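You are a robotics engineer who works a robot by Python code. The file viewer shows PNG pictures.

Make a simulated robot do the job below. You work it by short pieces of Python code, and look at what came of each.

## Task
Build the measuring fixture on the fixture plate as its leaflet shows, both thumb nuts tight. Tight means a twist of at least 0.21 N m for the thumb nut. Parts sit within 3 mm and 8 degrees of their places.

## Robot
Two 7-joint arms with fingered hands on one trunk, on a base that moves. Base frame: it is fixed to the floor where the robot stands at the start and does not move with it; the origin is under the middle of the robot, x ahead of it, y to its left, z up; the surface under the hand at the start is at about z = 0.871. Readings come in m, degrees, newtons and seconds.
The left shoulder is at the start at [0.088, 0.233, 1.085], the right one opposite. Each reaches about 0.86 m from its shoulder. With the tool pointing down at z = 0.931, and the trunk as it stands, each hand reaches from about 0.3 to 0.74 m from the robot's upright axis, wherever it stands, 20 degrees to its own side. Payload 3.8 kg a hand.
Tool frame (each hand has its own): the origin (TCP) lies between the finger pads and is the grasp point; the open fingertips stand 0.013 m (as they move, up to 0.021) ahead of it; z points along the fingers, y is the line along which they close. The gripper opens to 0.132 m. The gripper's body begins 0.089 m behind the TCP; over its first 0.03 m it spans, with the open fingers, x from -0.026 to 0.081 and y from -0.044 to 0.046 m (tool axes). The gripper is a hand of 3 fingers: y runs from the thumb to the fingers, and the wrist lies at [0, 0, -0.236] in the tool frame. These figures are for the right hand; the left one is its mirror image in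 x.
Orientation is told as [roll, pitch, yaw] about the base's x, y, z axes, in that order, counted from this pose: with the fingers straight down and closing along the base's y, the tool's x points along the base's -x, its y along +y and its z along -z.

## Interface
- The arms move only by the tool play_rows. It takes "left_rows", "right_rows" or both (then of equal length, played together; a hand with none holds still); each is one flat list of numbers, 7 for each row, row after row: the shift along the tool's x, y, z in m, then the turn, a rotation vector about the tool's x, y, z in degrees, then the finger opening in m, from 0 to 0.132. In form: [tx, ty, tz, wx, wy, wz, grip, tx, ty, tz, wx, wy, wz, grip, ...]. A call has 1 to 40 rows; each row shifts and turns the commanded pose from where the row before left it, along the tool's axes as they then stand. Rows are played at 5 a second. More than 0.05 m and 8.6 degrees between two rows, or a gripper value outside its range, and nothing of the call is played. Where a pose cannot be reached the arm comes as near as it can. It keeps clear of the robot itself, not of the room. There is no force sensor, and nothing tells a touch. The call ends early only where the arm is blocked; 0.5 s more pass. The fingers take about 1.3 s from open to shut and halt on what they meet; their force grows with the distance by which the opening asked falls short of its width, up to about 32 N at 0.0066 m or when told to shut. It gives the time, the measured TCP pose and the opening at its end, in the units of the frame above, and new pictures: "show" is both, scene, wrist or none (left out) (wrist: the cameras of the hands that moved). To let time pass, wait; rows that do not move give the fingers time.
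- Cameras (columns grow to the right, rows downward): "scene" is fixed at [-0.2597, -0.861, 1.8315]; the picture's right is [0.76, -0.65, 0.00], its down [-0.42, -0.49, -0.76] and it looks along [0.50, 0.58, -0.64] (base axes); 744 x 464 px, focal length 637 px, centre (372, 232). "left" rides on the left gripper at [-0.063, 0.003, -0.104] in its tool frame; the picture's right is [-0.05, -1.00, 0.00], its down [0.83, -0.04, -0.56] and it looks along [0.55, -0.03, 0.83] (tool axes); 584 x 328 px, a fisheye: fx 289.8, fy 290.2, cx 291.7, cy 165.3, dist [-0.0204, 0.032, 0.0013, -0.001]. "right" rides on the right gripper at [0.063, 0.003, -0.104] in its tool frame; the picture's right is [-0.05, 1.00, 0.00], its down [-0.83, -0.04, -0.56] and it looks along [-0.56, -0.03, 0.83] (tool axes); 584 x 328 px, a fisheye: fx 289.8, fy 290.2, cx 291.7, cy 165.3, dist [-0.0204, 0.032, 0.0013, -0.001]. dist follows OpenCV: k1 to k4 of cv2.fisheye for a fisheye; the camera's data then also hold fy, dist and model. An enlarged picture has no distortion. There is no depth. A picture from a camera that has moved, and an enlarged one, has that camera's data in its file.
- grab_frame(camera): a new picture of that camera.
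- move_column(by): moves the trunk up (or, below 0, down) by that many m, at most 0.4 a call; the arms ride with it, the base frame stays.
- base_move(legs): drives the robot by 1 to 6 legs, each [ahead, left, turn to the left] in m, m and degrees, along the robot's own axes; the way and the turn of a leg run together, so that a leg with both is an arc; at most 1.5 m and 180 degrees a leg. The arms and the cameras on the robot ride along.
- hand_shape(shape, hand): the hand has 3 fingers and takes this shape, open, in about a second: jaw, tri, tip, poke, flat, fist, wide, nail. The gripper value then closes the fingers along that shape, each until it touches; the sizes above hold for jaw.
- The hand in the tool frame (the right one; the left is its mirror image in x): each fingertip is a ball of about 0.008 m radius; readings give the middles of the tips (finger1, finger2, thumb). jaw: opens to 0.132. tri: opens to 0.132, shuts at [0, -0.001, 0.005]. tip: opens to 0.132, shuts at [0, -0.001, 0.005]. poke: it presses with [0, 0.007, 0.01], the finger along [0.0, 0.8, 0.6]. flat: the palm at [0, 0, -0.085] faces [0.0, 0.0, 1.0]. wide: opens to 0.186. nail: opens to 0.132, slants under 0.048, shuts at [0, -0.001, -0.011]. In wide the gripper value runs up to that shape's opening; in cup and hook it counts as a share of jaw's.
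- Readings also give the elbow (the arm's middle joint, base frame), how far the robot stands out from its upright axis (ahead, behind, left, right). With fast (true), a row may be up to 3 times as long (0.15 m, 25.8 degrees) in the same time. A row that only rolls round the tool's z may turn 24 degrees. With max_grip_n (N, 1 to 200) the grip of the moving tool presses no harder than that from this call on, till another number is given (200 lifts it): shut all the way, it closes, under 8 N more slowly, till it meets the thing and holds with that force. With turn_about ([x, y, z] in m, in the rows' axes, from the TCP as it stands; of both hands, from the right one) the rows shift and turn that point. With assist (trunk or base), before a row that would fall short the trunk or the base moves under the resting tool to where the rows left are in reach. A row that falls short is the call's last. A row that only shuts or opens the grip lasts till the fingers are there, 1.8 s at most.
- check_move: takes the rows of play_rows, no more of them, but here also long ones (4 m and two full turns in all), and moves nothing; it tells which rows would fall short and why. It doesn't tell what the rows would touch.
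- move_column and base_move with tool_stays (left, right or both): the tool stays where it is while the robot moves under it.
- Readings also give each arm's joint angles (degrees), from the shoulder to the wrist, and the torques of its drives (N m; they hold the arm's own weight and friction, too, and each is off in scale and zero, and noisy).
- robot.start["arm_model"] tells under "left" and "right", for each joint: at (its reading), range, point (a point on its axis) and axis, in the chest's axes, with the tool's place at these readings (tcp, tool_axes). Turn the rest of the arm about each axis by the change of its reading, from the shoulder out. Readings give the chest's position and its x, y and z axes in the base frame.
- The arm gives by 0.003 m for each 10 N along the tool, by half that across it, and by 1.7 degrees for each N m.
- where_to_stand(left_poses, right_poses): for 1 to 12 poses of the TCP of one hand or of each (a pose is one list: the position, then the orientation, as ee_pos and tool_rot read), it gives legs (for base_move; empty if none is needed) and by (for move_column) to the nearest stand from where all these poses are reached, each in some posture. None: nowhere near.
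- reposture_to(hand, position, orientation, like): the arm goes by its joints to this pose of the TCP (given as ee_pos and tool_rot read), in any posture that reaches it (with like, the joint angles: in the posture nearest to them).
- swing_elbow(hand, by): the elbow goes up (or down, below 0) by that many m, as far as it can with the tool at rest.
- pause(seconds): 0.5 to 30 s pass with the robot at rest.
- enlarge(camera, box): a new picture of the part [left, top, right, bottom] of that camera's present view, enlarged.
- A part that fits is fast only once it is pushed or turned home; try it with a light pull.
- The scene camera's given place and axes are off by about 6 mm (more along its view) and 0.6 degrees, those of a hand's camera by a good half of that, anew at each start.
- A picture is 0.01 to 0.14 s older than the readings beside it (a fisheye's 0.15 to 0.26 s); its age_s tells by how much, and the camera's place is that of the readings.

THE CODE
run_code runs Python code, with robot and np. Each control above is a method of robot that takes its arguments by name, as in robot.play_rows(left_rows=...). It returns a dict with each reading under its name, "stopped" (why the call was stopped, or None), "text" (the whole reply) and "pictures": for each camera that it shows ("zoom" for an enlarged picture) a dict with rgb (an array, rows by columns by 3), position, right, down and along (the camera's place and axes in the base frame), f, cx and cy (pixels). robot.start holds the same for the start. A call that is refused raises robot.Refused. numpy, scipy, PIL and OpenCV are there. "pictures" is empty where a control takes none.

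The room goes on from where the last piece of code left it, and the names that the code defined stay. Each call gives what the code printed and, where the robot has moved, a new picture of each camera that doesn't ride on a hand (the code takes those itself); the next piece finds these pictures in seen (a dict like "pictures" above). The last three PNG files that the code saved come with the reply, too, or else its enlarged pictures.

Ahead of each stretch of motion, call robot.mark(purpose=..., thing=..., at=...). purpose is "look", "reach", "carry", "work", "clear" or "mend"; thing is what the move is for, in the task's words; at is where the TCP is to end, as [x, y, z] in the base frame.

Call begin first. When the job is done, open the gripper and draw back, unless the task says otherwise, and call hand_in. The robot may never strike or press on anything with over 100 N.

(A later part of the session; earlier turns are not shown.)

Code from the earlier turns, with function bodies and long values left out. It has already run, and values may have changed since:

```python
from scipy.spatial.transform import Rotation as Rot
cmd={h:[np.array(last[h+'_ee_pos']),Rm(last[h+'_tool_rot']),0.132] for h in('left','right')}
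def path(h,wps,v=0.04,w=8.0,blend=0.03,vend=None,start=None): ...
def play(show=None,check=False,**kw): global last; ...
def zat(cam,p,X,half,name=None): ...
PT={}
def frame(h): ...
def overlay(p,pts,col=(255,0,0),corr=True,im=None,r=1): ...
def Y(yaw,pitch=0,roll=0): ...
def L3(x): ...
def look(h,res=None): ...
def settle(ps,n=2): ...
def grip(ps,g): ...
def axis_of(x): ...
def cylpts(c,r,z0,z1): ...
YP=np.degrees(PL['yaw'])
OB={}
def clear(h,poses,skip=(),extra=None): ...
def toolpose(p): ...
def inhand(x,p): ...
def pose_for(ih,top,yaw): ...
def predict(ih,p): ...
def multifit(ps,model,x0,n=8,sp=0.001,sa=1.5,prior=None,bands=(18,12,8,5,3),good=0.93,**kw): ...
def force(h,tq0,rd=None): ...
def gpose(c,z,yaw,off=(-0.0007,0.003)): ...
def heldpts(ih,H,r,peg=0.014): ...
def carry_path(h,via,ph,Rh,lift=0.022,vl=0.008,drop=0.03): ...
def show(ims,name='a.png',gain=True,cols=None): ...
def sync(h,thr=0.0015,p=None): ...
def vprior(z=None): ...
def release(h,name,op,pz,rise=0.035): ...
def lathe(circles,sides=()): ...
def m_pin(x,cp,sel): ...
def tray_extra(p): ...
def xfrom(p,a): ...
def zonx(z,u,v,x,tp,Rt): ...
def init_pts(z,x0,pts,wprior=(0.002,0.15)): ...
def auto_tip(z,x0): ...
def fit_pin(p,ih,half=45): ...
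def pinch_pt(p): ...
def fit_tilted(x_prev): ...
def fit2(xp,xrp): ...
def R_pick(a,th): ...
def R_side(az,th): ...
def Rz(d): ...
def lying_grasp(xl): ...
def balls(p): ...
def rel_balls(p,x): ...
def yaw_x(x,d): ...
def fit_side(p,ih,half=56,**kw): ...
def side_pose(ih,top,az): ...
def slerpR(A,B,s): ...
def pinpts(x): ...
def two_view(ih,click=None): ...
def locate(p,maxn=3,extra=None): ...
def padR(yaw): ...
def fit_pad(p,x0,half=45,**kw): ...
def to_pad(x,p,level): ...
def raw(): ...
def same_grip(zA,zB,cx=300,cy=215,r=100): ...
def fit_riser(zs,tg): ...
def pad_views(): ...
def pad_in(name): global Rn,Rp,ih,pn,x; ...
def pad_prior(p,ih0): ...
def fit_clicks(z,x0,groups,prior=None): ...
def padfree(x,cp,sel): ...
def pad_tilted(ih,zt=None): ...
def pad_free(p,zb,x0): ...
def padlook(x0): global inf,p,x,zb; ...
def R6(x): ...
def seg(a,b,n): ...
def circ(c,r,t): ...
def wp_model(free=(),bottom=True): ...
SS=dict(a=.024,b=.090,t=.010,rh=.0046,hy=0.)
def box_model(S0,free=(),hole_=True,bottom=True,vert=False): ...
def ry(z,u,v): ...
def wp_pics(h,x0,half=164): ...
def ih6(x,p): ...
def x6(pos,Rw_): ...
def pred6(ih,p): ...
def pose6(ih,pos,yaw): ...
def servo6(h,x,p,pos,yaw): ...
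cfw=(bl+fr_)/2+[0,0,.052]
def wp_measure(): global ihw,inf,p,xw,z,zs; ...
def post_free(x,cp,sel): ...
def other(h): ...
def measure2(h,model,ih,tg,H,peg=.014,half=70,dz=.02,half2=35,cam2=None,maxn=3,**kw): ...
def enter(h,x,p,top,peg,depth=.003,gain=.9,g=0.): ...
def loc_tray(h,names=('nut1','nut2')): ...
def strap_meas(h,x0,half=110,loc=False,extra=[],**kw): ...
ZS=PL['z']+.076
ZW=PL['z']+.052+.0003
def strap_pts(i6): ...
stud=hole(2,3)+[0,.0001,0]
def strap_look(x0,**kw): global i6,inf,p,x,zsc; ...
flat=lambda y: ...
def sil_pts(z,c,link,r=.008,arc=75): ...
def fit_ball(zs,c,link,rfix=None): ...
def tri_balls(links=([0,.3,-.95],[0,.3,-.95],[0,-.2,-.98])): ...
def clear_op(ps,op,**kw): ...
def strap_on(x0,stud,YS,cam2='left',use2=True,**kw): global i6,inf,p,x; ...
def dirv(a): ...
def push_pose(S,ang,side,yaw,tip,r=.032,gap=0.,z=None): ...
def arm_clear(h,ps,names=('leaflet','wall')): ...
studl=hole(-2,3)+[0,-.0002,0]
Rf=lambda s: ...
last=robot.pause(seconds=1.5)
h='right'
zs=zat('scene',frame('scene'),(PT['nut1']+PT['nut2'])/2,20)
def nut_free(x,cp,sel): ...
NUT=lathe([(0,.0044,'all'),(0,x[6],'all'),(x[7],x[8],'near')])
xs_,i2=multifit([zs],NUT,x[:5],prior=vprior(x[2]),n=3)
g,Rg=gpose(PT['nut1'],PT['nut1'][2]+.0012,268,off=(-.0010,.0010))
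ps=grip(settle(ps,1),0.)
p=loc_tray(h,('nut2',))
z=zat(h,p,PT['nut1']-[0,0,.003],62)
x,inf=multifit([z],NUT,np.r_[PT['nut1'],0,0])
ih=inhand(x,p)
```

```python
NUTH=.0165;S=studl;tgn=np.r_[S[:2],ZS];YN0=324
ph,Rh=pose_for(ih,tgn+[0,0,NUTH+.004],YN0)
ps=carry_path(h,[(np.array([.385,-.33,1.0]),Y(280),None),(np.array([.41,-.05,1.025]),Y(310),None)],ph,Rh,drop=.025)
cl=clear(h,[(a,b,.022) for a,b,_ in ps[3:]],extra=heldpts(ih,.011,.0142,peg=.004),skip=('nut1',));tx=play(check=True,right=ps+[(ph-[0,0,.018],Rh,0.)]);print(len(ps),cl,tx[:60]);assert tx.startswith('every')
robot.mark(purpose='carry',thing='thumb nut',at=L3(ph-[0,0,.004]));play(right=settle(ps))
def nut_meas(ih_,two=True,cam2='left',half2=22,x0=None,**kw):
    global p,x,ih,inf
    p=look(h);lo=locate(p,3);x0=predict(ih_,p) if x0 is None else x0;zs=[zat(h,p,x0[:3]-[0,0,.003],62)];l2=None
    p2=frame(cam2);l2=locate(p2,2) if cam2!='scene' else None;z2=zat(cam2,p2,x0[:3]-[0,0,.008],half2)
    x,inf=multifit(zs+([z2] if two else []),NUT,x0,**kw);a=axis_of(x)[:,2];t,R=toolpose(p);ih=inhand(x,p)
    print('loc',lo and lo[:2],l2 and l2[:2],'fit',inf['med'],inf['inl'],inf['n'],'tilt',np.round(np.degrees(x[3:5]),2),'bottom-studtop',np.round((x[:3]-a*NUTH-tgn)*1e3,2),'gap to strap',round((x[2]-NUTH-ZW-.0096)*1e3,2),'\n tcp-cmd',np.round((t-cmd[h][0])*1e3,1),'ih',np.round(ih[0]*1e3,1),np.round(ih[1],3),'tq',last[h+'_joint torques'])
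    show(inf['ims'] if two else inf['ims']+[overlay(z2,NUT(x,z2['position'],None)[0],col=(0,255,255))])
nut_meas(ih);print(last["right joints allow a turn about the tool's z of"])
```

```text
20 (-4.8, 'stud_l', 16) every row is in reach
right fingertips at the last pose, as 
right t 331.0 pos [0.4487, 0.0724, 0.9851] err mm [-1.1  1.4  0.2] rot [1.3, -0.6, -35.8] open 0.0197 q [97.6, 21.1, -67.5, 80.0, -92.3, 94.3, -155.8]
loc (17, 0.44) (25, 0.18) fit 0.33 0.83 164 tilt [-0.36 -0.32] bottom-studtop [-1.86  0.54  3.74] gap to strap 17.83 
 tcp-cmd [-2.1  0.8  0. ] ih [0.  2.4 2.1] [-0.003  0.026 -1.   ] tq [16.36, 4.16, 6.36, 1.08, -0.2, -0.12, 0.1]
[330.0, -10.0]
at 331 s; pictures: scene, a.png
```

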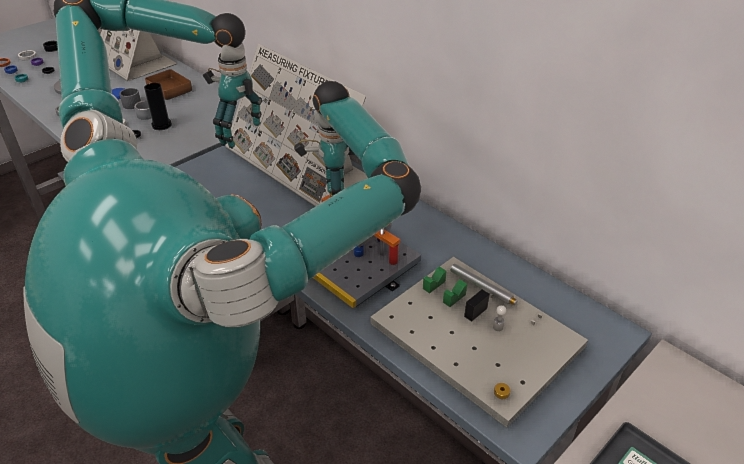

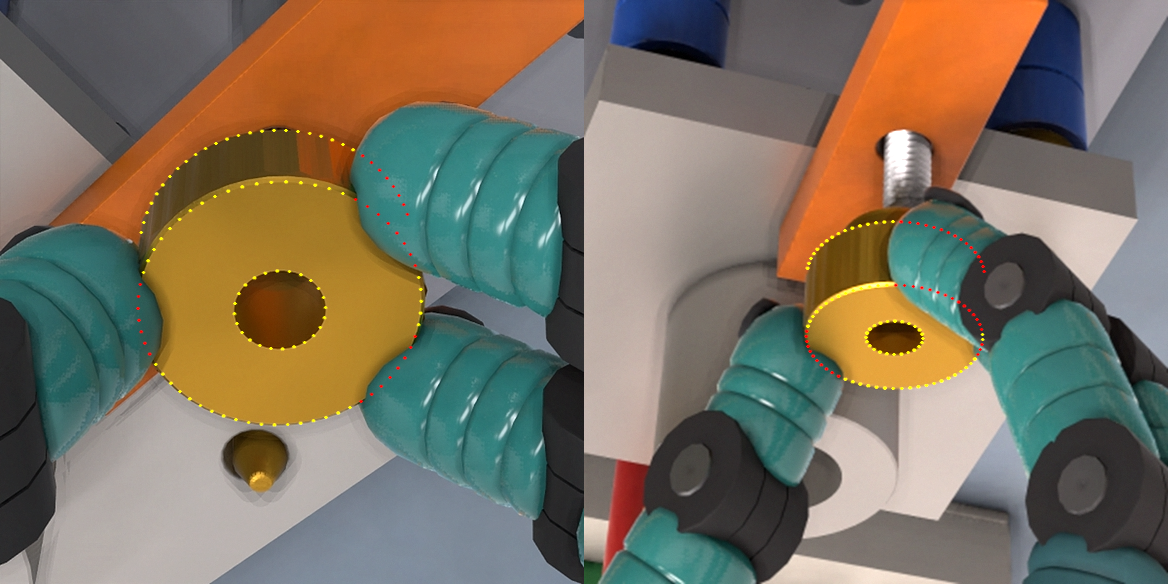

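```python
Rr=cmd[h][1];c=cmd[h][0]+[.0014,-.0004,-.0026];robot.mark(purpose='work',thing='thumb nut',at=L3(c-[0,0,.015]))
play(right=settle([(c+[0,0,.001],Rr,0.),(c,Rr,0.)],2));nut_meas(ih)
```

```text
right t 331.9 pos [0.4495, 0.0711, 0.9834] err mm [-1.7  0.5  1.1] rot [1.4, -0.5, -36.0] open 0.0197 q [97.3, 21.1, -67.7, 79.9, -92.5, 94.0, -156.0]
loc (18, 0.33) (25, 0.18) fit 0.42 0.88 163 tilt [-0.26 -0.3 ] bottom-studtop [-0.84  0.45  0.52] gap to strap 14.62 
 tcp-cmd [-2.6  1.1 -0.4] ih [-0.1  2.4  2.3] [-0.004  0.026 -1.   ] tq [17.0, 4.09, 5.95, 1.01, -0.15, -0.02, 0.06]
at 332 s; pictures: scene, a.png
```

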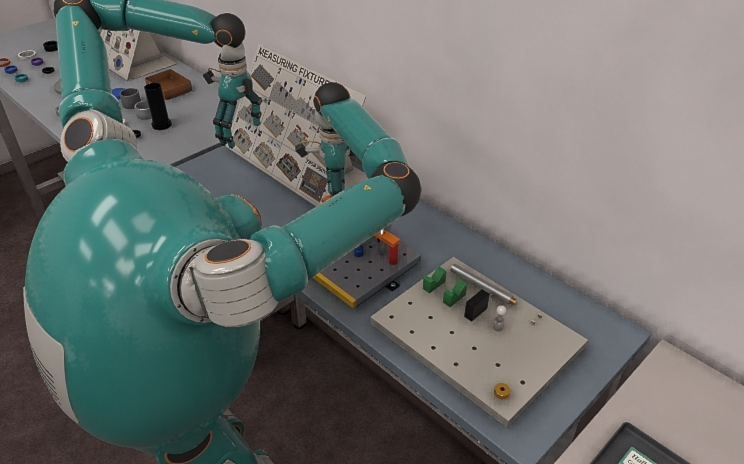

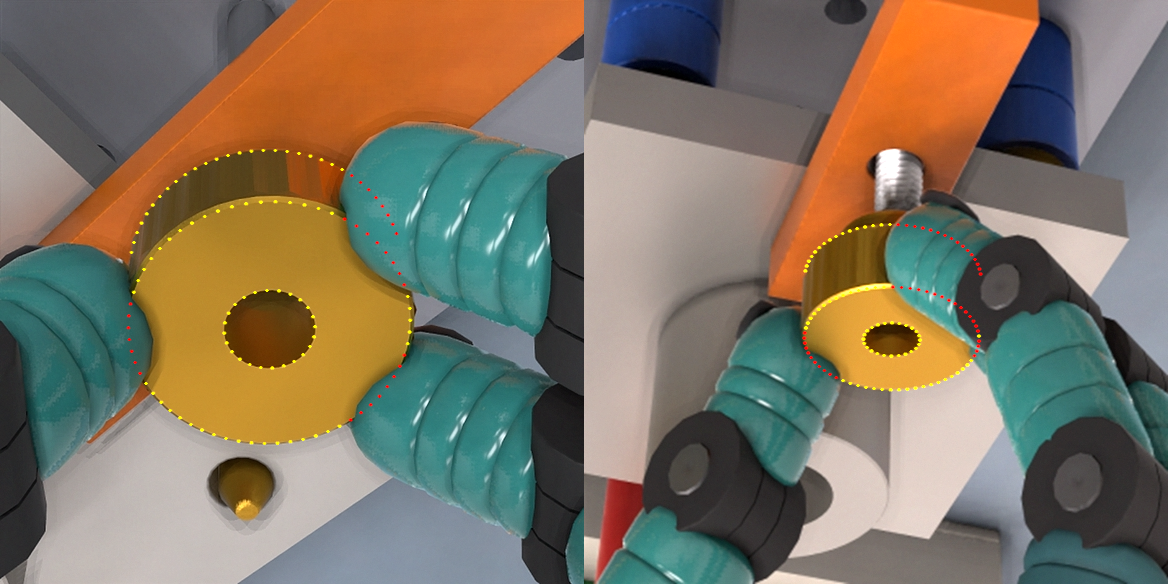

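```python
c=cmd[h][0]+[.0007,-.0003,0]
play(right=settle([(c,Rr,0.),(c-[0,0,.0012],Rr,0.),(c-[0,0,.0035],Rr,0.)],2));nut_meas(ih)
```

```text
right t 333.0 pos [0.4493, 0.0726, 0.9783] err mm [-2.6  2.3 -0.5] rot [1.4, -0.5, -36.0] open 0.0198 q [97.0, 21.0, -68.0, 79.7, -92.8, 93.7, -156.1]
loc (18, 0.25) (25, 0.16) fit 0.41 0.87 162 tilt [-0.87 -0.92] bottom-studtop [-0.07  0.54 -3.31] gap to strap 10.79 
 tcp-cmd [-2.6  1.7 -0.9] ih [0.  2.4 2.1] [ 0.012  0.027 -1.   ] tq [17.29, 3.62, 6.0, 1.08, -0.06, -0.09, 0.02]
at 333 s; pictures: scene, a.png
```

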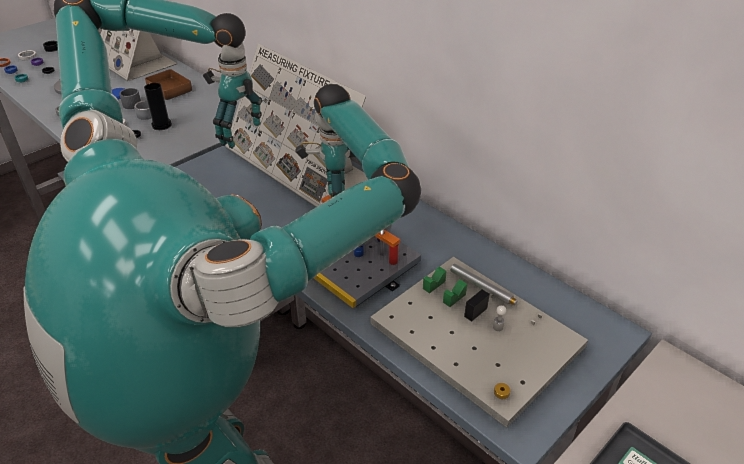

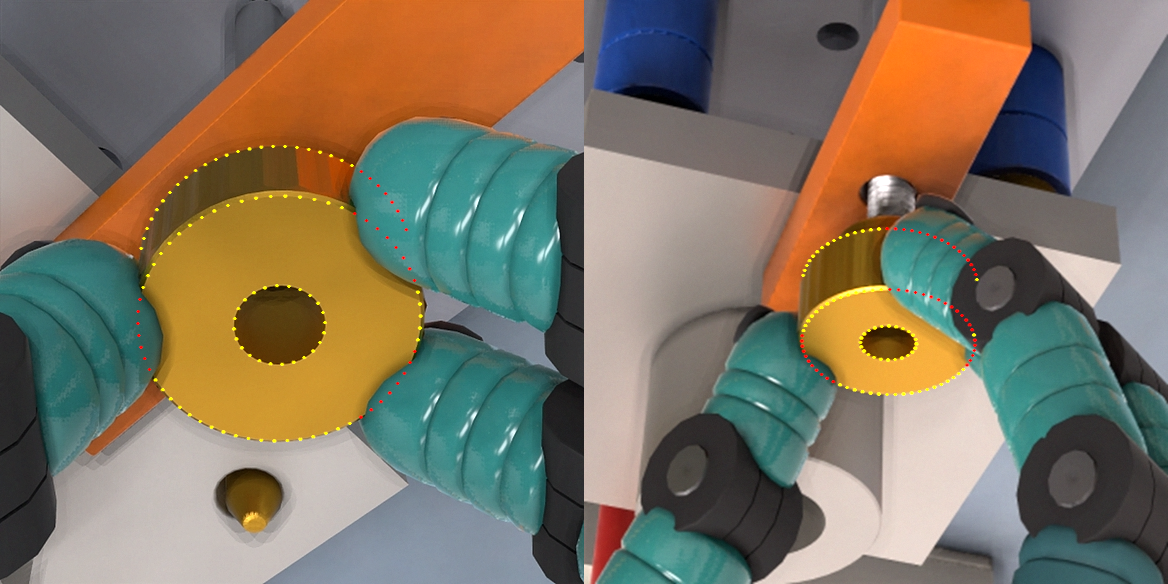

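```python
for k in range(3):
    z0=x[2];c=cmd[h][0]+[.0002,-.0003,0] if k==0 else cmd[h][0].copy()
    play(right=settle([(c-[0,0,.0015],Rr,0.),(c-[0,0,.003],Rr,0.)],2));nut_meas(ih)
    if z0-x[2]<.0018: break
```

```text
right t 333.9 pos [0.4506, 0.0706, 0.9768] err mm [-1.5  0.6  1. ] rot [1.4, -0.5, -36.0] open 0.0198 q [96.8, 21.0, -68.1, 79.7, -93.0, 93.5, -156.3]
loc (19, 0.16) (50, 0.17) fit 0.26 0.85 164 tilt [-0.35 -0.25] bottom-studtop [ 0.47  0.22 -5.71] gap to strap 8.39 
 tcp-cmd [-2.   1.4 -0.5] ih [0.1 2.4 1.9] [-0.002  0.026 -1.   ] tq [16.92, 3.85, 6.24, 0.83, -0.15, -0.01, 0.07]
right t 334.8 pos [0.4506, 0.0719, 0.9748] err mm [-1.5  1.9  2. ] rot [1.4, -0.5, -36.0] open 0.0198 q [96.6, 20.9, -68.3, 79.7, -93.2, 93.3, -156.2]
loc (18, 0.25) (25, 0.18) fit 0.44 0.87 162 tilt [-0.24 -0.16] bottom-studtop [ 0.14 -0.06 -8.45] gap to strap 5.65 
 tcp-cmd [-2.4  1.3  0.1] ih [-0.1  2.3  2.2] [-0.006  0.027 -1.   ] tq [16.8, 3.0, 6.26, 0.89, -0.09, -0.28, 0.03]
right t 335.7 pos [0.45, 0.071, 0.9727] err mm [-2.1  1.   2.9] rot [1.6, -0.5, -35.9] open 0.0196 q [96.5, 20.9, -68.3, 79.8, -93.3, 93.1, -156.2]
loc (18, 0.3) (26, 0.17) fit 0.29 0.87 164 tilt [-0.18 -0.24] bottom-studtop [ 0.07  0.06 -8.41] gap to strap 5.69 
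 tcp-cmd [-2.4  1.4  2.4] ih [-0.1  2.3  1.5] [-0.007  0.027 -1.   ] tq [14.84, 3.06, 4.48, 0.94, -0.07, -0.2, 0.06]
at 336 s; pictures: scene, a.png
```

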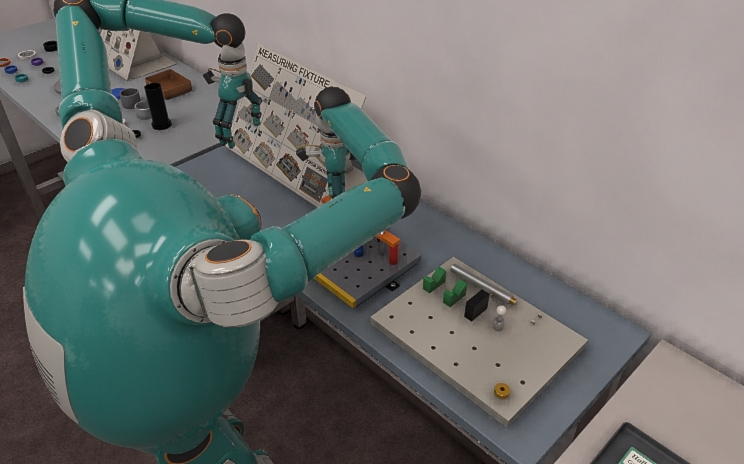

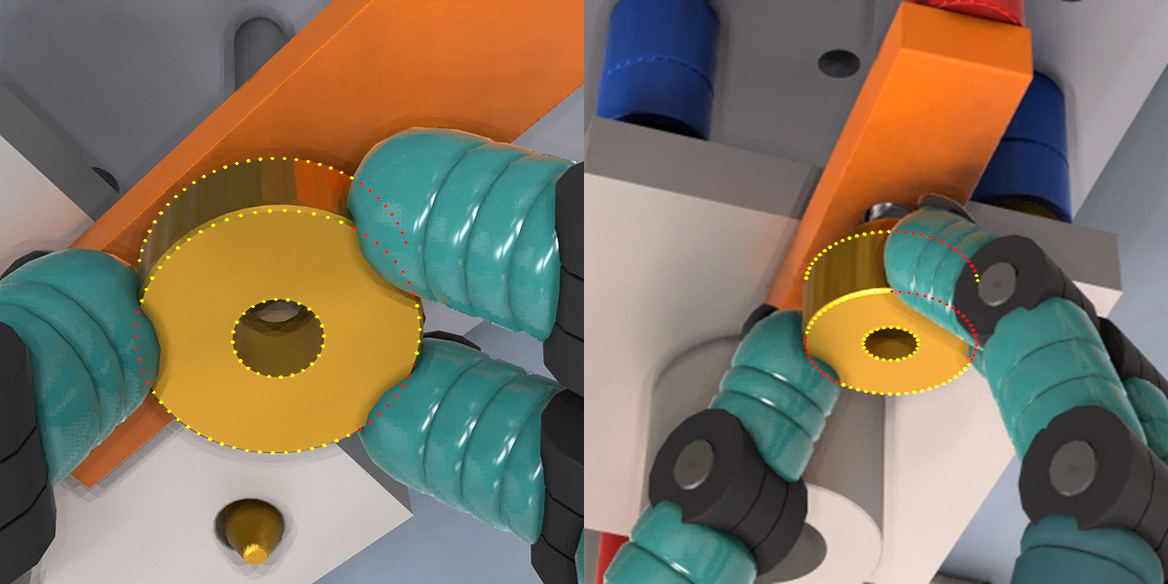

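```python
def twist(h,ang,dz,step=18,g=0.,off=(0,.002),start=None):
    p0,R0,_=start or cmd[h];o=np.array([off[0],off[1],0]);A=p0+R0@o
    n=max(1,int(np.ceil(abs(ang)/step))+(1 if abs(ang)>2*step else 0));w=np.ones(n)
    if n>=3: w[0]=w[-1]=.5
    out=[]
    for s in np.cumsum(w)/w.sum():
        R=Rot.from_euler('z',ang*s,degrees=True).as_matrix()@R0;out.append((A+[0,0,dz*s]-R@o,R,g))
    return out
c=cmd[h][0]+[0,0,.001];st=(c,cmd[h][1],0.)
ps=[st]+twist(h,-320,-.0012,step=16,start=st);tx=play(check=True,right=ps);print(len(ps),tx[:40]);assert tx.startswith('every')
z_before=x[2];play(right=settle(ps,2),fast=True);nut_meas(ih);print('advance mm',round((z_before-x[2])*1e3,2),last["right joints allow a turn about the tool's z of"])
```

```text
22 every row is in reach
right fingertips a
right t 340.6 pos [0.4511, 0.0718, 0.9728] err mm [-2.3  2.2  3.2] rot [1.4, -0.6, 3.7] open 0.0183 q [90.8, 18.2, -59.8, 78.9, -100.4, 99.7, 162.6]
loc (16, 1.39) (26, 0.16) fit 0.31 0.8 141 tilt [-0.35 -0.04] bottom-studtop [ 0.2   0.1  -9.65] gap to strap 4.45 
 tcp-cmd [-1.9  1.2  0.8] ih [0.  2.5 0.9] [-0.012  0.028 -1.   ] tq [15.14, 2.79, 4.25, 1.44, -0.15, 0.02, 0.13]
advance mm 1.23 [10.0, -330.0]
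at 341 s; pictures: scene, a.png
```

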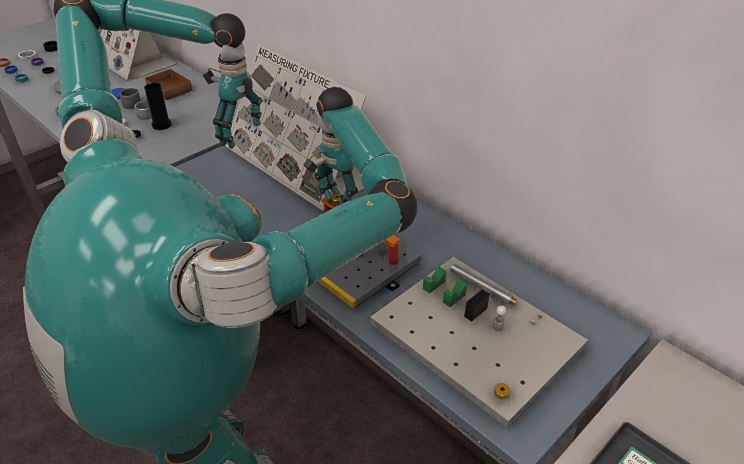

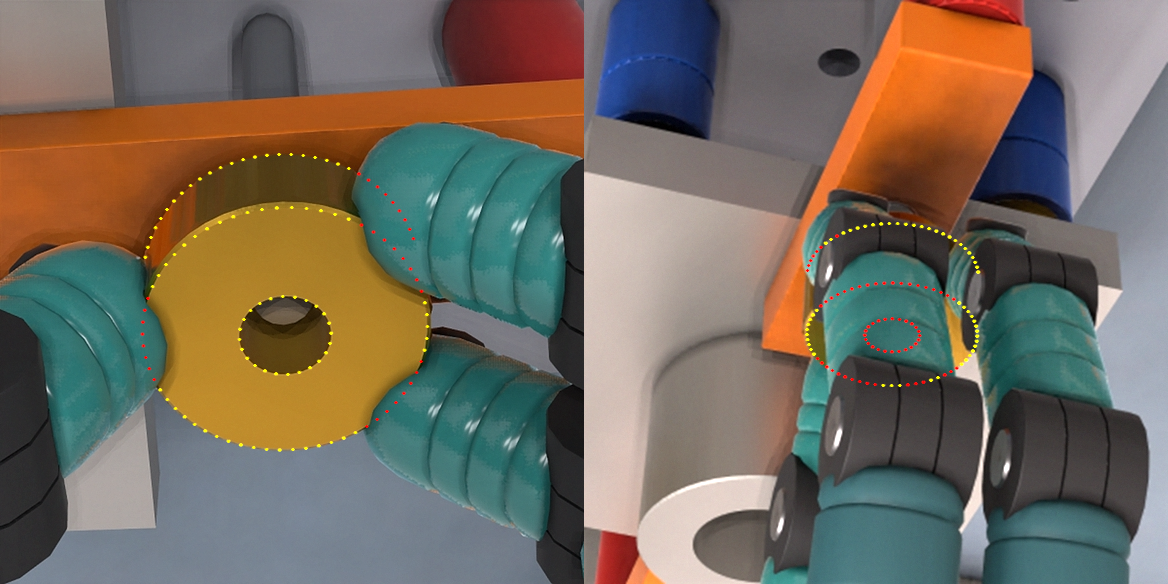

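```python
O=np.array([0,.002,0]);AX=(cmd[h][0]+cmd[h][1]@O)[:2].copy();print(AX,S[:2]-AX)
def hand_at(yaw,ztop,up=.0023): R=Y(yaw);return np.r_[AX,ztop+up]-R@O,R
def wind_back(yaw0,yaw1,ztop,op=.040):
    p0,R0,_=cmd[h];ps=[(p0+[0,0,.0008],R0,0.),(p0+[0,0,.0008],R0,op)] if False else [(p0,R0,op)]
    ang=yaw1-yaw0;n=int(np.ceil(abs(ang)/23))+1;w=np.ones(n);w[0]=w[-1]=.5;D=R0@Y(yaw0).T;rv=Rot.from_matrix(D).as_rotvec();dz0=p0[2]-hand_at(yaw0,ztop)[0][2]
    for s in np.cumsum(w)/w.sum():
        P_,R_=hand_at(yaw0+ang*s,ztop);f=max(0,1-3*s);ps.append((P_+[0,0,dz0*f],Rot.from_rotvec(rv*f).as_matrix()@R_,op))
    return ps
def regrip(yaw0,yaw1,ztop,F=12):
    ps=wind_back(yaw0,yaw1,ztop);ps=settle(grip(settle(ps,1),0.),1);play(right=ps,fast=True,max_grip_n=F)
YA,YB=328,3;PITCH=.00125;ztop=x[2];yaw=3.7
for k in range(3):
    regrip(yaw,YA,ztop);nut_meas(ih,x0=np.r_[S[:2],ztop,0,0]);print('expected gap',round((ztop-NUTH-ZW-.0096)*1e3,2))
    if abs(x[2]-ztop)>.0012: print('unexpected');break
    ztop=(ztop+x[2])/2
    ps=twist(h,YB-YA,-PITCH*(YA-YB)/360-.0003,step=21);play(right=settle(ps,1),fast=True);yaw=YB;ztop-=PITCH*(YA-YB)/360;print('tq7',last['right_joint torques'][6])
nut_meas(ih,two=False)
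```

```text
[0.4533 0.0716] [-0.0022  0.0015]
right t 346.5 pos [0.4511, 0.0698, 0.9715] err mm [-1.1 -0.1 -0.4] rot [-0.5, 0.0, -31.8] open 0.021 q [97.6, 20.3, -69.6, 77.4, -91.3, 93.6, -161.6]
loc (18, 0.43) (25, 0.18) fit 0.28 0.87 178 tilt [-0.18 -0.14] bottom-studtop [ 0.07  0.02 -9.53] gap to strap 4.57 
 tcp-cmd [-1.4  0.1 -2.1] ih [1.4 2.9 0.1] [ 0.003 -0.005 -1.   ] tq [16.58, 4.06, 6.35, 0.97, -0.08, -0.06, 0.07]
expected gap 4.45
right t 350.3 pos [0.4519, 0.0705, 0.9711] err mm [-1.5  0.9  0.7] rot [-0.3, -0.1, 3.0] open 0.0198 q [92.4, 17.7, -61.6, 77.1, -98.9, 99.7, 162.9]
tq7 0.12
right t 356.2 pos [0.4513, 0.0715, 0.9702] err mm [-0.9  1.6 -0.6] rot [-0.3, -0.2, -31.8] open 0.0196 q [97.4, 20.2, -69.4, 77.7, -91.8, 93.6, -161.3]
loc (17, 0.26) (25, 0.18) fit 0.33 0.85 176 tilt [-0.17  0.04] bottom-studtop [  0.02   0.12 -10.58] gap to strap 3.52 
 tcp-cmd [-1.5  1.  -1.7] ih [0.9 2.3 0.4] [-0.004 -0.001 -1.   ] tq [17.01, 4.0, 6.19, 1.01, -0.14, -0.15, 0.09]
expected gap 3.38
right t 360.1 pos [0.453, 0.0707, 0.9689] err mm [-0.4  1.1 -0.5] rot [0.1, 0.1, 2.9] open 0.0184 q [91.5, 17.5, -60.7, 77.2, -99.8, 100.1, 162.8]
tq7 0.11
right t 365.8 pos [0.4508, 0.0698, 0.9684] err mm [-1.4 -0.1 -1.3] rot [0.0, -0.1, -31.7] open 0.0192 q [97.3, 20.5, -69.8, 78.2, -91.6, 92.9, -161.2]
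loc (16, 0.24) (25, 0.31) fit 0.28 0.82 182 tilt [-0.17 -0.06] bottom-studtop [ -0.03   0.11 -11.69] gap to strap 2.41 
 tcp-cmd [-2.6  0.8 -1.7] ih [0.2 3.  0.5] [-0.002  0.003 -1.   ] tq [16.25, 4.02, 5.99, 1.41, 0.0, 0.1, 0.08]
expected gap 2.32
right t 369.6 pos [0.4513, 0.0709, 0.967] err mm [-2.1  1.3 -1.3] rot [-0.2, 0.0, 3.2] open 0.0204 q [92.2, 17.7, -61.9, 77.1, -99.0, 99.4, 162.7]
tq7 0.05
loc (5, 3.41) (25, 0.29) fit 0.19 0.91 97 tilt [-0.13  0.04] bottom-studtop [  0.2   -1.77 -12.26] gap to strap 1.84 
 tcp-cmd [-1.6 -0.8 -1.3] ih [0.3 2.7 0.1] [ 0.    -0.001 -1.   ] tq [16.7, 3.68, 5.8, 1.68, -0.25, -0.05, 0.05]
at 370 s; pictures: scene, a.png
```

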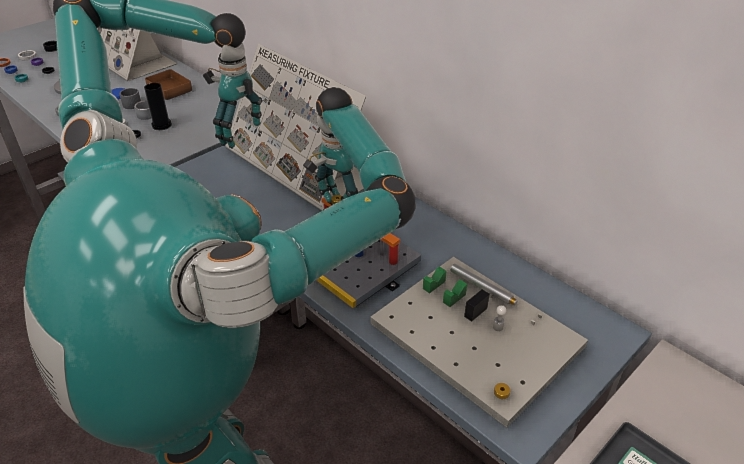

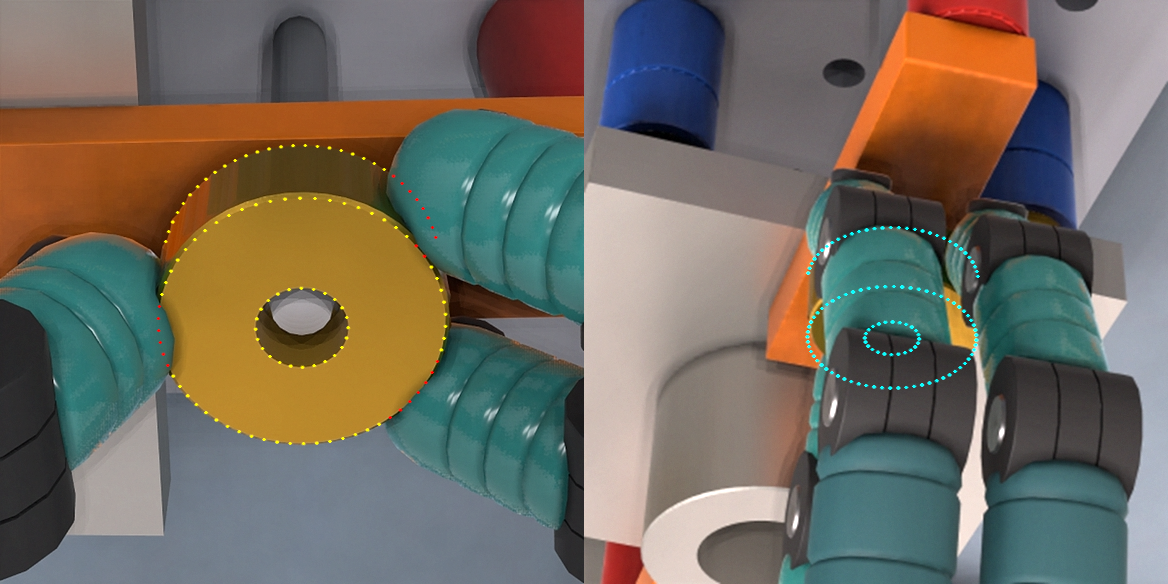

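```python
def hand_at(yaw,ztop,up=.0038): R=Y(yaw);return np.r_[AX,ztop+up]-R@O,R
regrip(yaw,YA,ztop,F=16);nut_meas(ih,x0=np.r_[S[:2],ztop,0,0]);yaw=YA;ztop=x[2]
def turn(ang,step=21,n=1,**kw):
    global yaw,ztop
    ps=twist(h,-ang,-PITCH*ang/360,step=step);a={}
    import io,contextlib
    with contextlib.redirect_stdout(io.StringIO()): play(right=settle(ps,n),fast=True,**kw)
    yaw-=ang;ztop-=PITCH*ang/360;print('yaw',yaw,'read',round(last['right_tool_rot'][2]%360,1),'tq7',last['right_joint torques'][6],'open',last['right_opening'],last['stopped']);return last['right_joint torques'][6]
tq=turn(180)
while tq<.22 and yaw>YB+1: tq=turn(min(49,yaw-YB),step=17)
```

```text
right t 375.5 pos [0.4528, 0.0712, 0.9699] err mm [ 0.6  1.3 -0.3] rot [-0.3, -0.2, -31.5] open 0.0194 q [97.5, 20.3, -69.6, 77.6, -91.7, 93.4, -161.7]
loc (18, 0.23) (25, 0.32) fit 0.35 0.8 173 tilt [-0.06 -0.32] bottom-studtop [  0.06   0.1  -12.86] gap to strap 1.24 
 tcp-cmd [-0.6  0.8 -1.4] ih [1.8 1.9 2.4] [-0.    -0.005 -1.   ] tq [16.57, 4.2, 6.22, 0.93, -0.1, -0.04, 0.07]
yaw 148 read 148.4 tq7 0.16 open 0.0186 None
yaw 99 read 99.4 tq7 0.22 open 0.0186 None
at 379 s; pictures: scene, a.png
```

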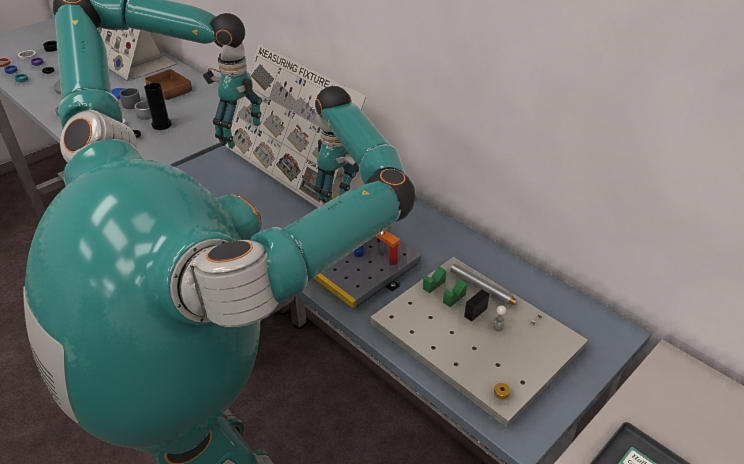

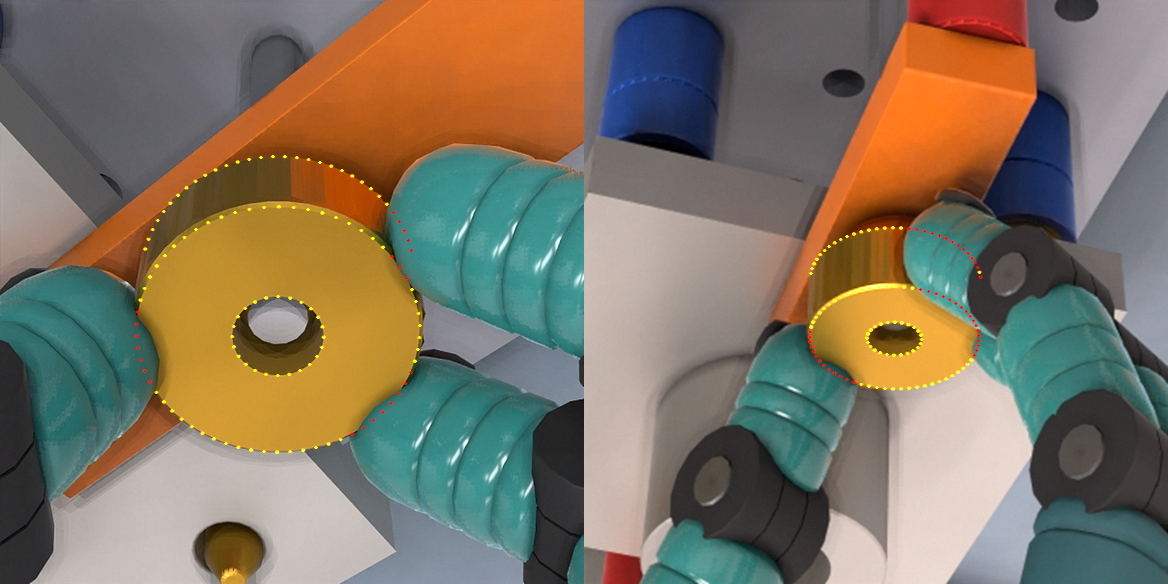

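```python
print(force.__name__, [robot.grab_frame(camera='right').get('right_joint torques') for k in range(2)])
while tq<.42 and yaw>YB+1: tq=turn(min(32,yaw-YB),step=16)
nut_meas(ih,two=False,x0=np.r_[S[:2],ztop,0,0])
```

```text
force [None, None]
yaw 67 read 67.7 tq7 0.39 open 0.0179 None
yaw 35 read 35.8 tq7 0.38 open 0.0179 None
yaw 3 read 4.4 tq7 0.29 open 0.0174 None
loc (13, 0.45) (26, 0.21) fit 0.24 0.89 76 tilt [0.12 0.09] bottom-studtop [  0.01   0.21 -13.55] gap to strap 0.55 
 tcp-cmd [-7.   0.9 -1.5] ih [-5.   2.4  1.9] [ 0.005 -0.005 -1.   ] tq [17.08, 6.3, 5.71, -1.55, -2.56, -0.92, 0.29]
at 382 s; pictures: scene, a.png
```

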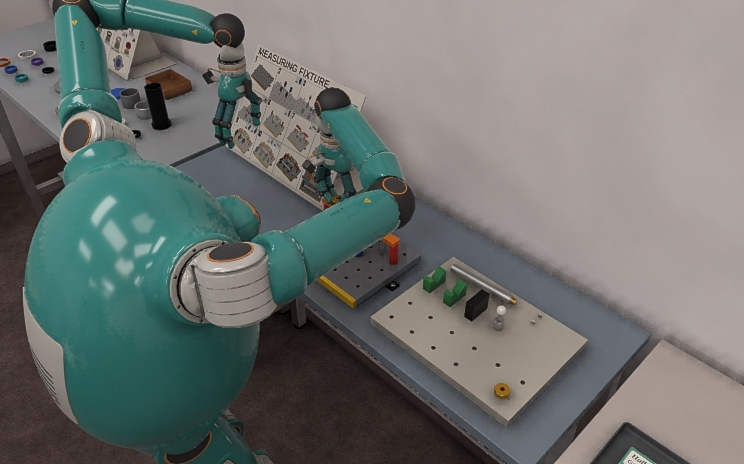

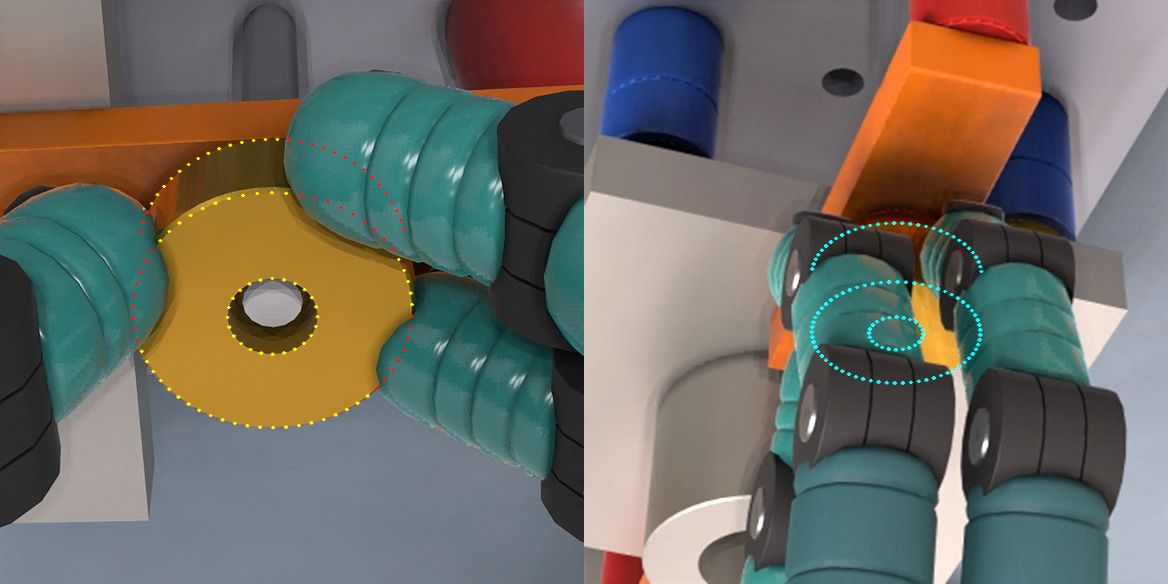

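```python
ztop=ZW+.0096+.017
ps=wind_back(yaw,70,ztop,op=.042);play(right=settle(ps,1),fast=True,max_grip_n=28);print('free tq7',last['right_joint torques'][6]);yaw=70
play(right=settle([(cmd[h][0],cmd[h][1],0.)],2));print('held tq7',last['right_joint torques'][6]);nut_meas(ih,two=False,x0=np.r_[S[:2],ztop,0,0])
PITCH=0;tq=0
while tq<.48 and yaw>20: tq=turn(10,step=5);print('   ',last['right_joint torques'])
nut_meas(ih,two=False,x0=np.r_[S[:2],ztop,0,0]);PITCH=.00125
```

```text
right t 384.1 pos [0.4541, 0.0714, 0.9677] err mm [-1.   0.5 -1.7] rot [-0.1, 0.4, 70.4] open 0.0433 q [94.3, 18.5, -64.8, 76.4, -96.3, 97.2, 95.3]
free tq7 0.02
right t 386.0 pos [0.4543, 0.0706, 0.9673] err mm [-0.8 -0.3 -2.1] rot [0.0, 0.4, 70.4] open 0.0201 q [94.2, 18.5, -64.8, 76.4, -96.4, 97.1, 95.3]
held tq7 0.17
loc (5, 0.45) (25, 0.21) fit 0.2 0.89 88 tilt [ 0.1  -0.14] bottom-studtop [  0.1    0.23 -13.81] gap to strap 0.29 
 tcp-cmd [ 0.2 -0.2 -3.1] ih [-1.   4.9  0.9] [ 0.006  0.    -1.   ] tq [17.04, 3.31, 6.34, 1.41, 0.02, 0.07, 0.17]
yaw 60 read 60.6 tq7 0.24 open 0.0198 None
    [17.65, 1.86, 6.58, 0.93, -0.28, -0.91, 0.24]
yaw 50 read 50.9 tq7 0.34 open 0.02 None
    [18.55, 3.07, 7.78, 0.97, -1.01, -1.66, 0.34]
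yaw 40 read 40.8 tq7 0.39 open 0.0201 None
    [18.47, 3.38, 7.8, 0.79, -1.11, -1.8, 0.39]
yaw 30 read 31.1 tq7 0.52 open 0.0201 None
    [19.35, 2.55, 7.3, 0.26, -1.09, -1.71, 0.52]
loc (7, 6.48) (25, 0.19) fit 1.02 0.57 40 tilt [11.3  12.62] bottom-studtop [-3.02 -2.27 -6.72] gap to strap 6.66 
 tcp-cmd [ 3.4 -6.3 -5.9] ih [ 3.   6.6 -8.2] [-0.073 -0.279 -0.958] tq [19.35, 2.55, 7.3, 0.26, -1.09, -1.71, 0.52]
at 389 s; pictures: scene, a.png
```

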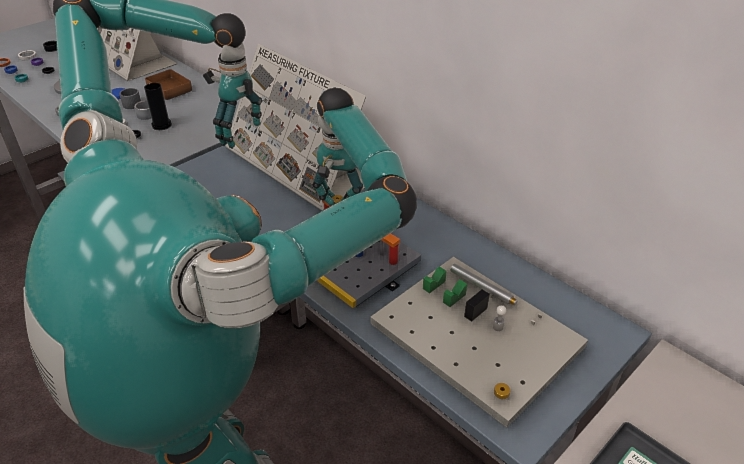

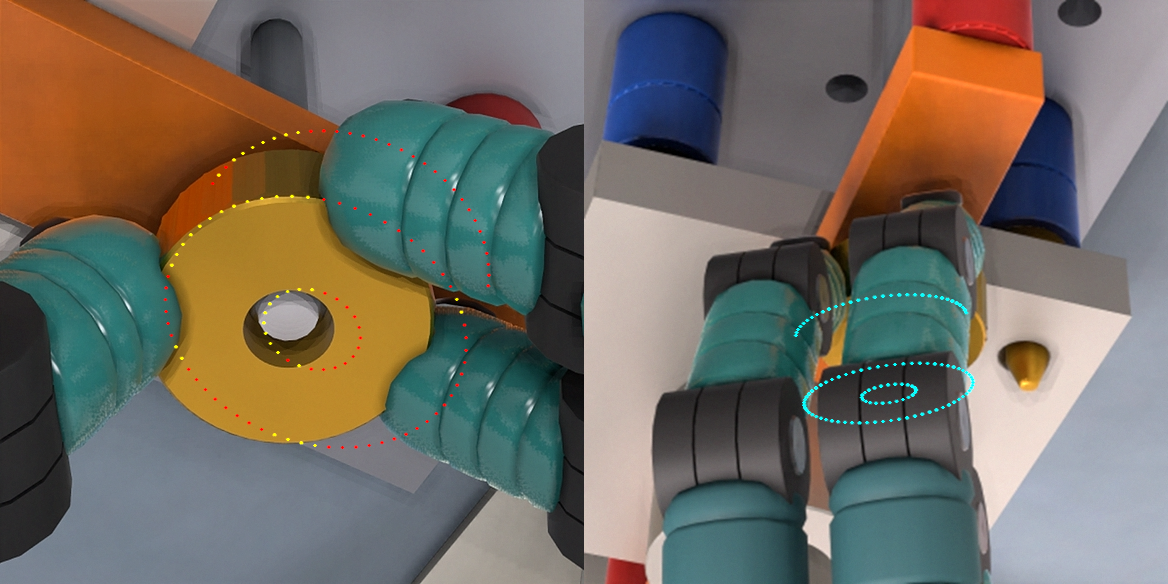

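```python
OB['nut1']=cylpts(studl,.0142,ZW+.01,ZW+.027)
up=release(h,'thumb nut',.044,cmd[h][0][2],rise=.04)
n2=PT['nut2'].copy();YN=255;g,Rg=gpose(n2,n2[2]+.0008,YN,off=(-.0005,.0018))
ps=path(h,[(up[0],Y(45),.044,.025),(np.array([.42,-.06,1.03]),Y(110),None),(np.array([.385,-.35,1.0]),Y(205),None),(g+[0,0,.065],Rg,.044),(g+[0,0,.028],Rg,.044,.02)],w=16,v=.04)
tx=play(check=True,right=ps+[(g,Rg,.044)]);cl=clear(h,ps[1:]+[(g,Rg,.044)],skip=('nut2','tray'));print(len(ps),cl,tx[:60]);assert tx.startswith('every') and cl[0]>2
robot.mark(purpose='reach',thing='thumb nut',at=L3(g));play(right=settle(ps,2),fast=True)
p=loc_tray(h,('nut2',))
pl=frame('left');locate(pl,2);z2=zat('left',pl,np.r_[studl[:2],ZW+.01],45);zs=zat('scene',frame('scene'),cfw,42)
xl_,inf=multifit([zs,z2],box_model(SS,hole_=False),np.r_[studl[:2],ZW+.0098,0,0,np.radians(YP)],n=6,rot3=True,prior=flat);print('strap',np.round((xl_[:3]-np.r_[studl[:2],ZW+.01])*1e3,1),np.degrees(xl_[5])-YP,inf['inl'])
xn,i2=multifit([zs,z2],NUT,np.r_[studl[:2],ZW+.0266,0,0],n=4);print('nut',np.round((xn[:3]-np.r_[studl[:2],ZW+.0096])*1e3,2),i2['inl']);show(inf['ims'])
```

```text
right t 390.5 pos [0.4532, 0.0702, 0.968] err mm [-1.1  0.3 -1.4] rot [0.1, 0.2, 30.4] open 0.0446 q [92.8, 17.9, -62.4, 76.7, -98.2, 99.0, 135.3]
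20 (26.0, 'nut1', 0) every row is in reach
right fingertips at the last pose, as 
right t 395.0 pos [0.3723, -0.4891, 0.9309] err mm [-0.9 -0.4  4.7] rot [0.1, -0.1, -104.6] open 0.0445 q [48.5, 100.8, -51.0, 104.3, -81.5, 74.9, -146.6]
nut2 off mm [-1.35  2.63] r 4.38
(1, 0.75, array([2. , 1.8, 0.3]), array([-0.02,  0.02,  0.  ])) tcp-cmd [-0.4 -0.2  2.9]
strap [-0.3  0.9 -0.6] 1.1226746535255483 0.85
nut [-0.25  0.18 16.89] 0.82
at 395 s; pictures: scene, a.png
```

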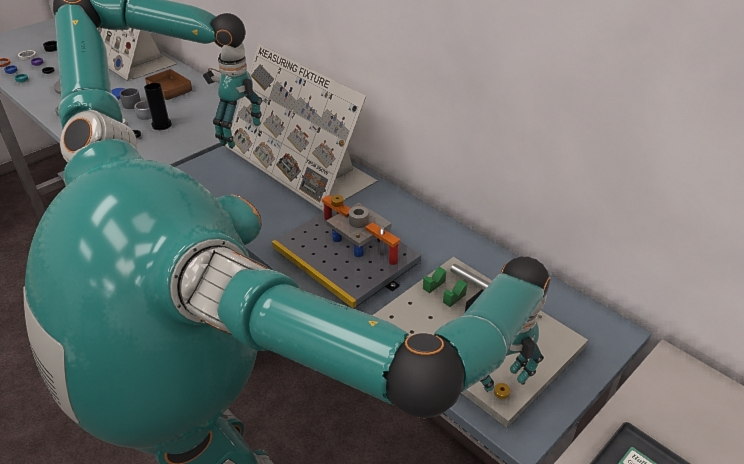

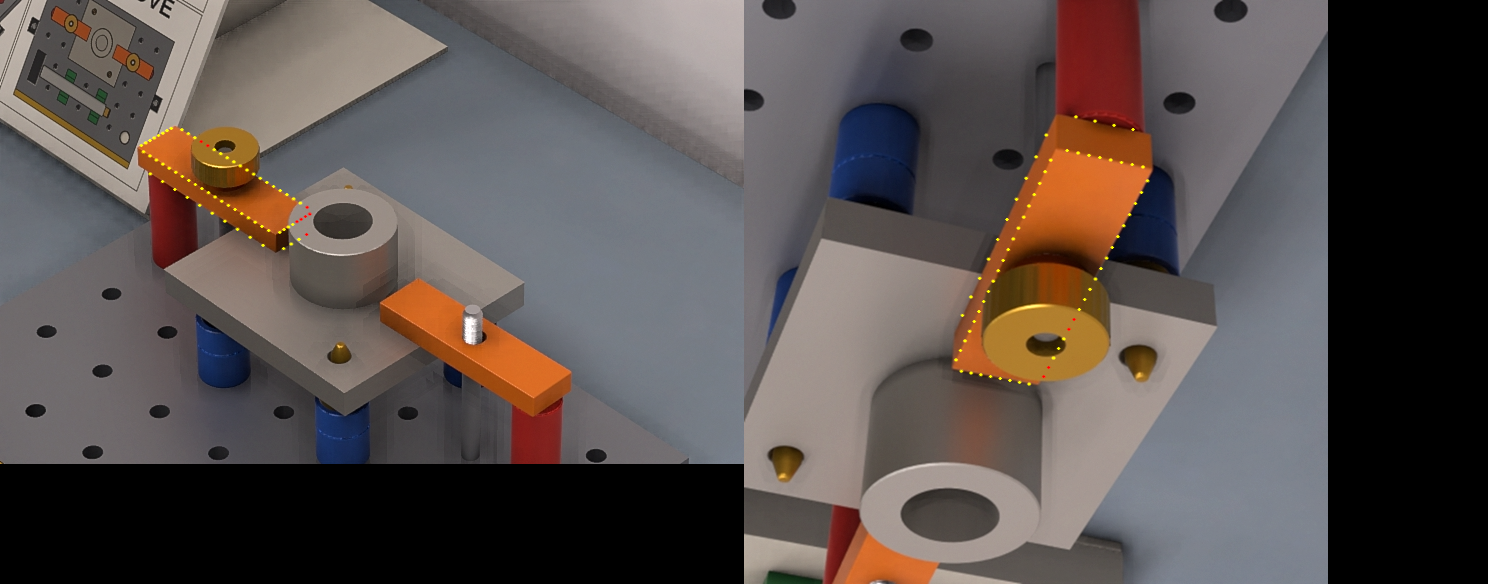

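```python
z=zat(h,p,n2-[0,0,.005],50);x,inf=multifit([z],NUT,np.r_[n2,0,0],prior=vprior());i_=inhand(x,p);print(np.round((x[:3]-n2)*1e3,1),inf['inl'],np.round(i_[0]*1e3,1))
t,R=toolpose(p);g2=cmd[h][0]+R@(i_[0]-[0,.002,.0012]);print(np.round((g2-g)*1e3,1));Rg=cmd[h][1]
ps=path(h,[(g2+[0,0,.015],Rg,.042,.015),(g2,Rg,.042,.010)]);ps=grip(settle(ps,1),0.)
play(right=settle(ps,2),max_grip_n=12)
p=look(h);z=zat(h,p,n2-[0,0,.003],62);x,inf=multifit([z],NUT,predict((np.array([0,.002,.0012]),np.array([0,0,-1.])),p));ih=inhand(x,p);print(np.round((x[:3]-n2)*1e3,1),np.degrees(x[3:]),inf['inl'],inf['n'],ih,rel_balls(p,x));show(inf['ims'])
```

```text
[0.  0.  0.2] 0.99 [-0.   2.  31.6]
[ 0.1 -0.2 -2.4]
right t 397.7 pos [0.3747, -0.4894, 0.8987] err mm [ 1.4 -0.5  2.9] rot [0.1, -0.3, -104.7] open 0.0194 q [46.2, 98.2, -52.4, 103.2, -84.2, 71.7, -146.3]
[1.4 2.5 0.2] [-0.461   1.0778] 0.94 97 (array([ 0.0015,  0.0019, -0.001 ]), array([ 0.0073,  0.019 , -0.9998])) [(-6.1, 19.0, -0.4), (-5.6, 19.1, -0.0), (-4.3, 18.9, 0.3)]
at 398 s; pictures: scene, a.png
```

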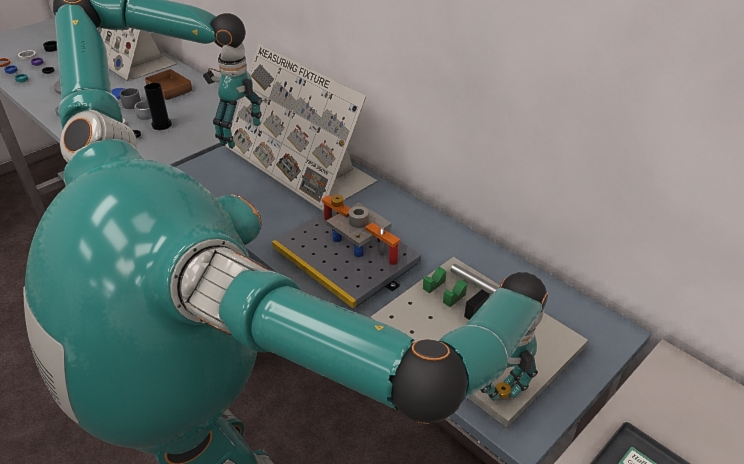

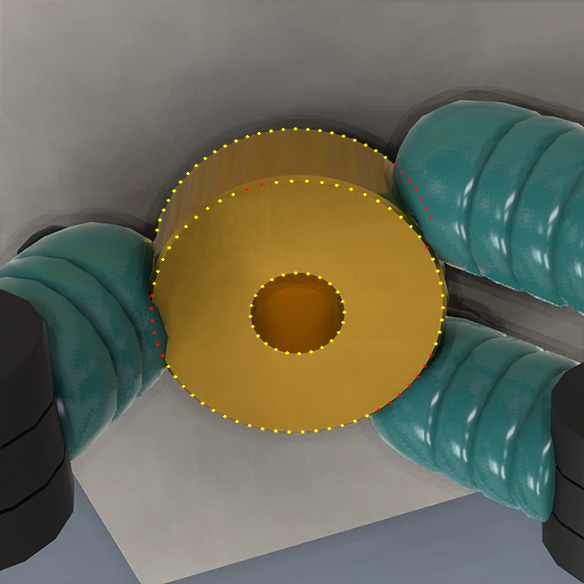

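```python
NUTH=.0169;S=stud;tgn=np.r_[S[:2],ZS];YN0=321;ih=(np.array([.0007,.002,-.0007]),np.array([0,.015,-.9999]))
ph,Rh=pose_for(ih,tgn+[0,0,NUTH+.003],YN0)
ps=carry_path(h,[(np.array([.39,-.37,1.0]),Y(268),None),(np.array([.43,-.17,1.02]),Y(302),None)],ph,Rh,drop=.025)
cl=clear(h,[(a,b,.022) for a,b,_ in ps[3:]],skip=('nut2',));tx=play(check=True,right=ps+[(ph-[0,0,.018],Rh,0.)]);print(len(ps),cl,tx[:60]);assert tx.startswith('every') and cl[0]>3
robot.mark(purpose='carry',thing='thumb nut',at=L3(ph-[0,0,.004]));play(right=settle(ps));nut_meas(ih)
```

```text
18 (13.4, 'stud_r', 14) every row is in reach
right fingertips at the last pose, as 
right t 401.8 pos [0.4592, -0.0731, 0.9837] err mm [-0.2 -0.5  1.8] rot [0.7, 0.0, -38.9] open 0.0193 q [87.6, 42.3, -61.6, 96.8, -92.4, 97.8, -159.4]
loc (8, 0.36) (30, 0.24) fit 0.84 0.72 167 tilt [-1.18 -0.21] bottom-studtop [-1.9  -0.72  2.87] gap to strap 16.97 
 tcp-cmd [-1.8 -0.7  0.3] ih [ 1.1  2.2 -0.3] [ 0.015  0.027 -1.   ] tq [15.86, 4.05, 6.49, 1.28, -0.23, -0.14, 0.07]
at 402 s; pictures: scene, a.png
```

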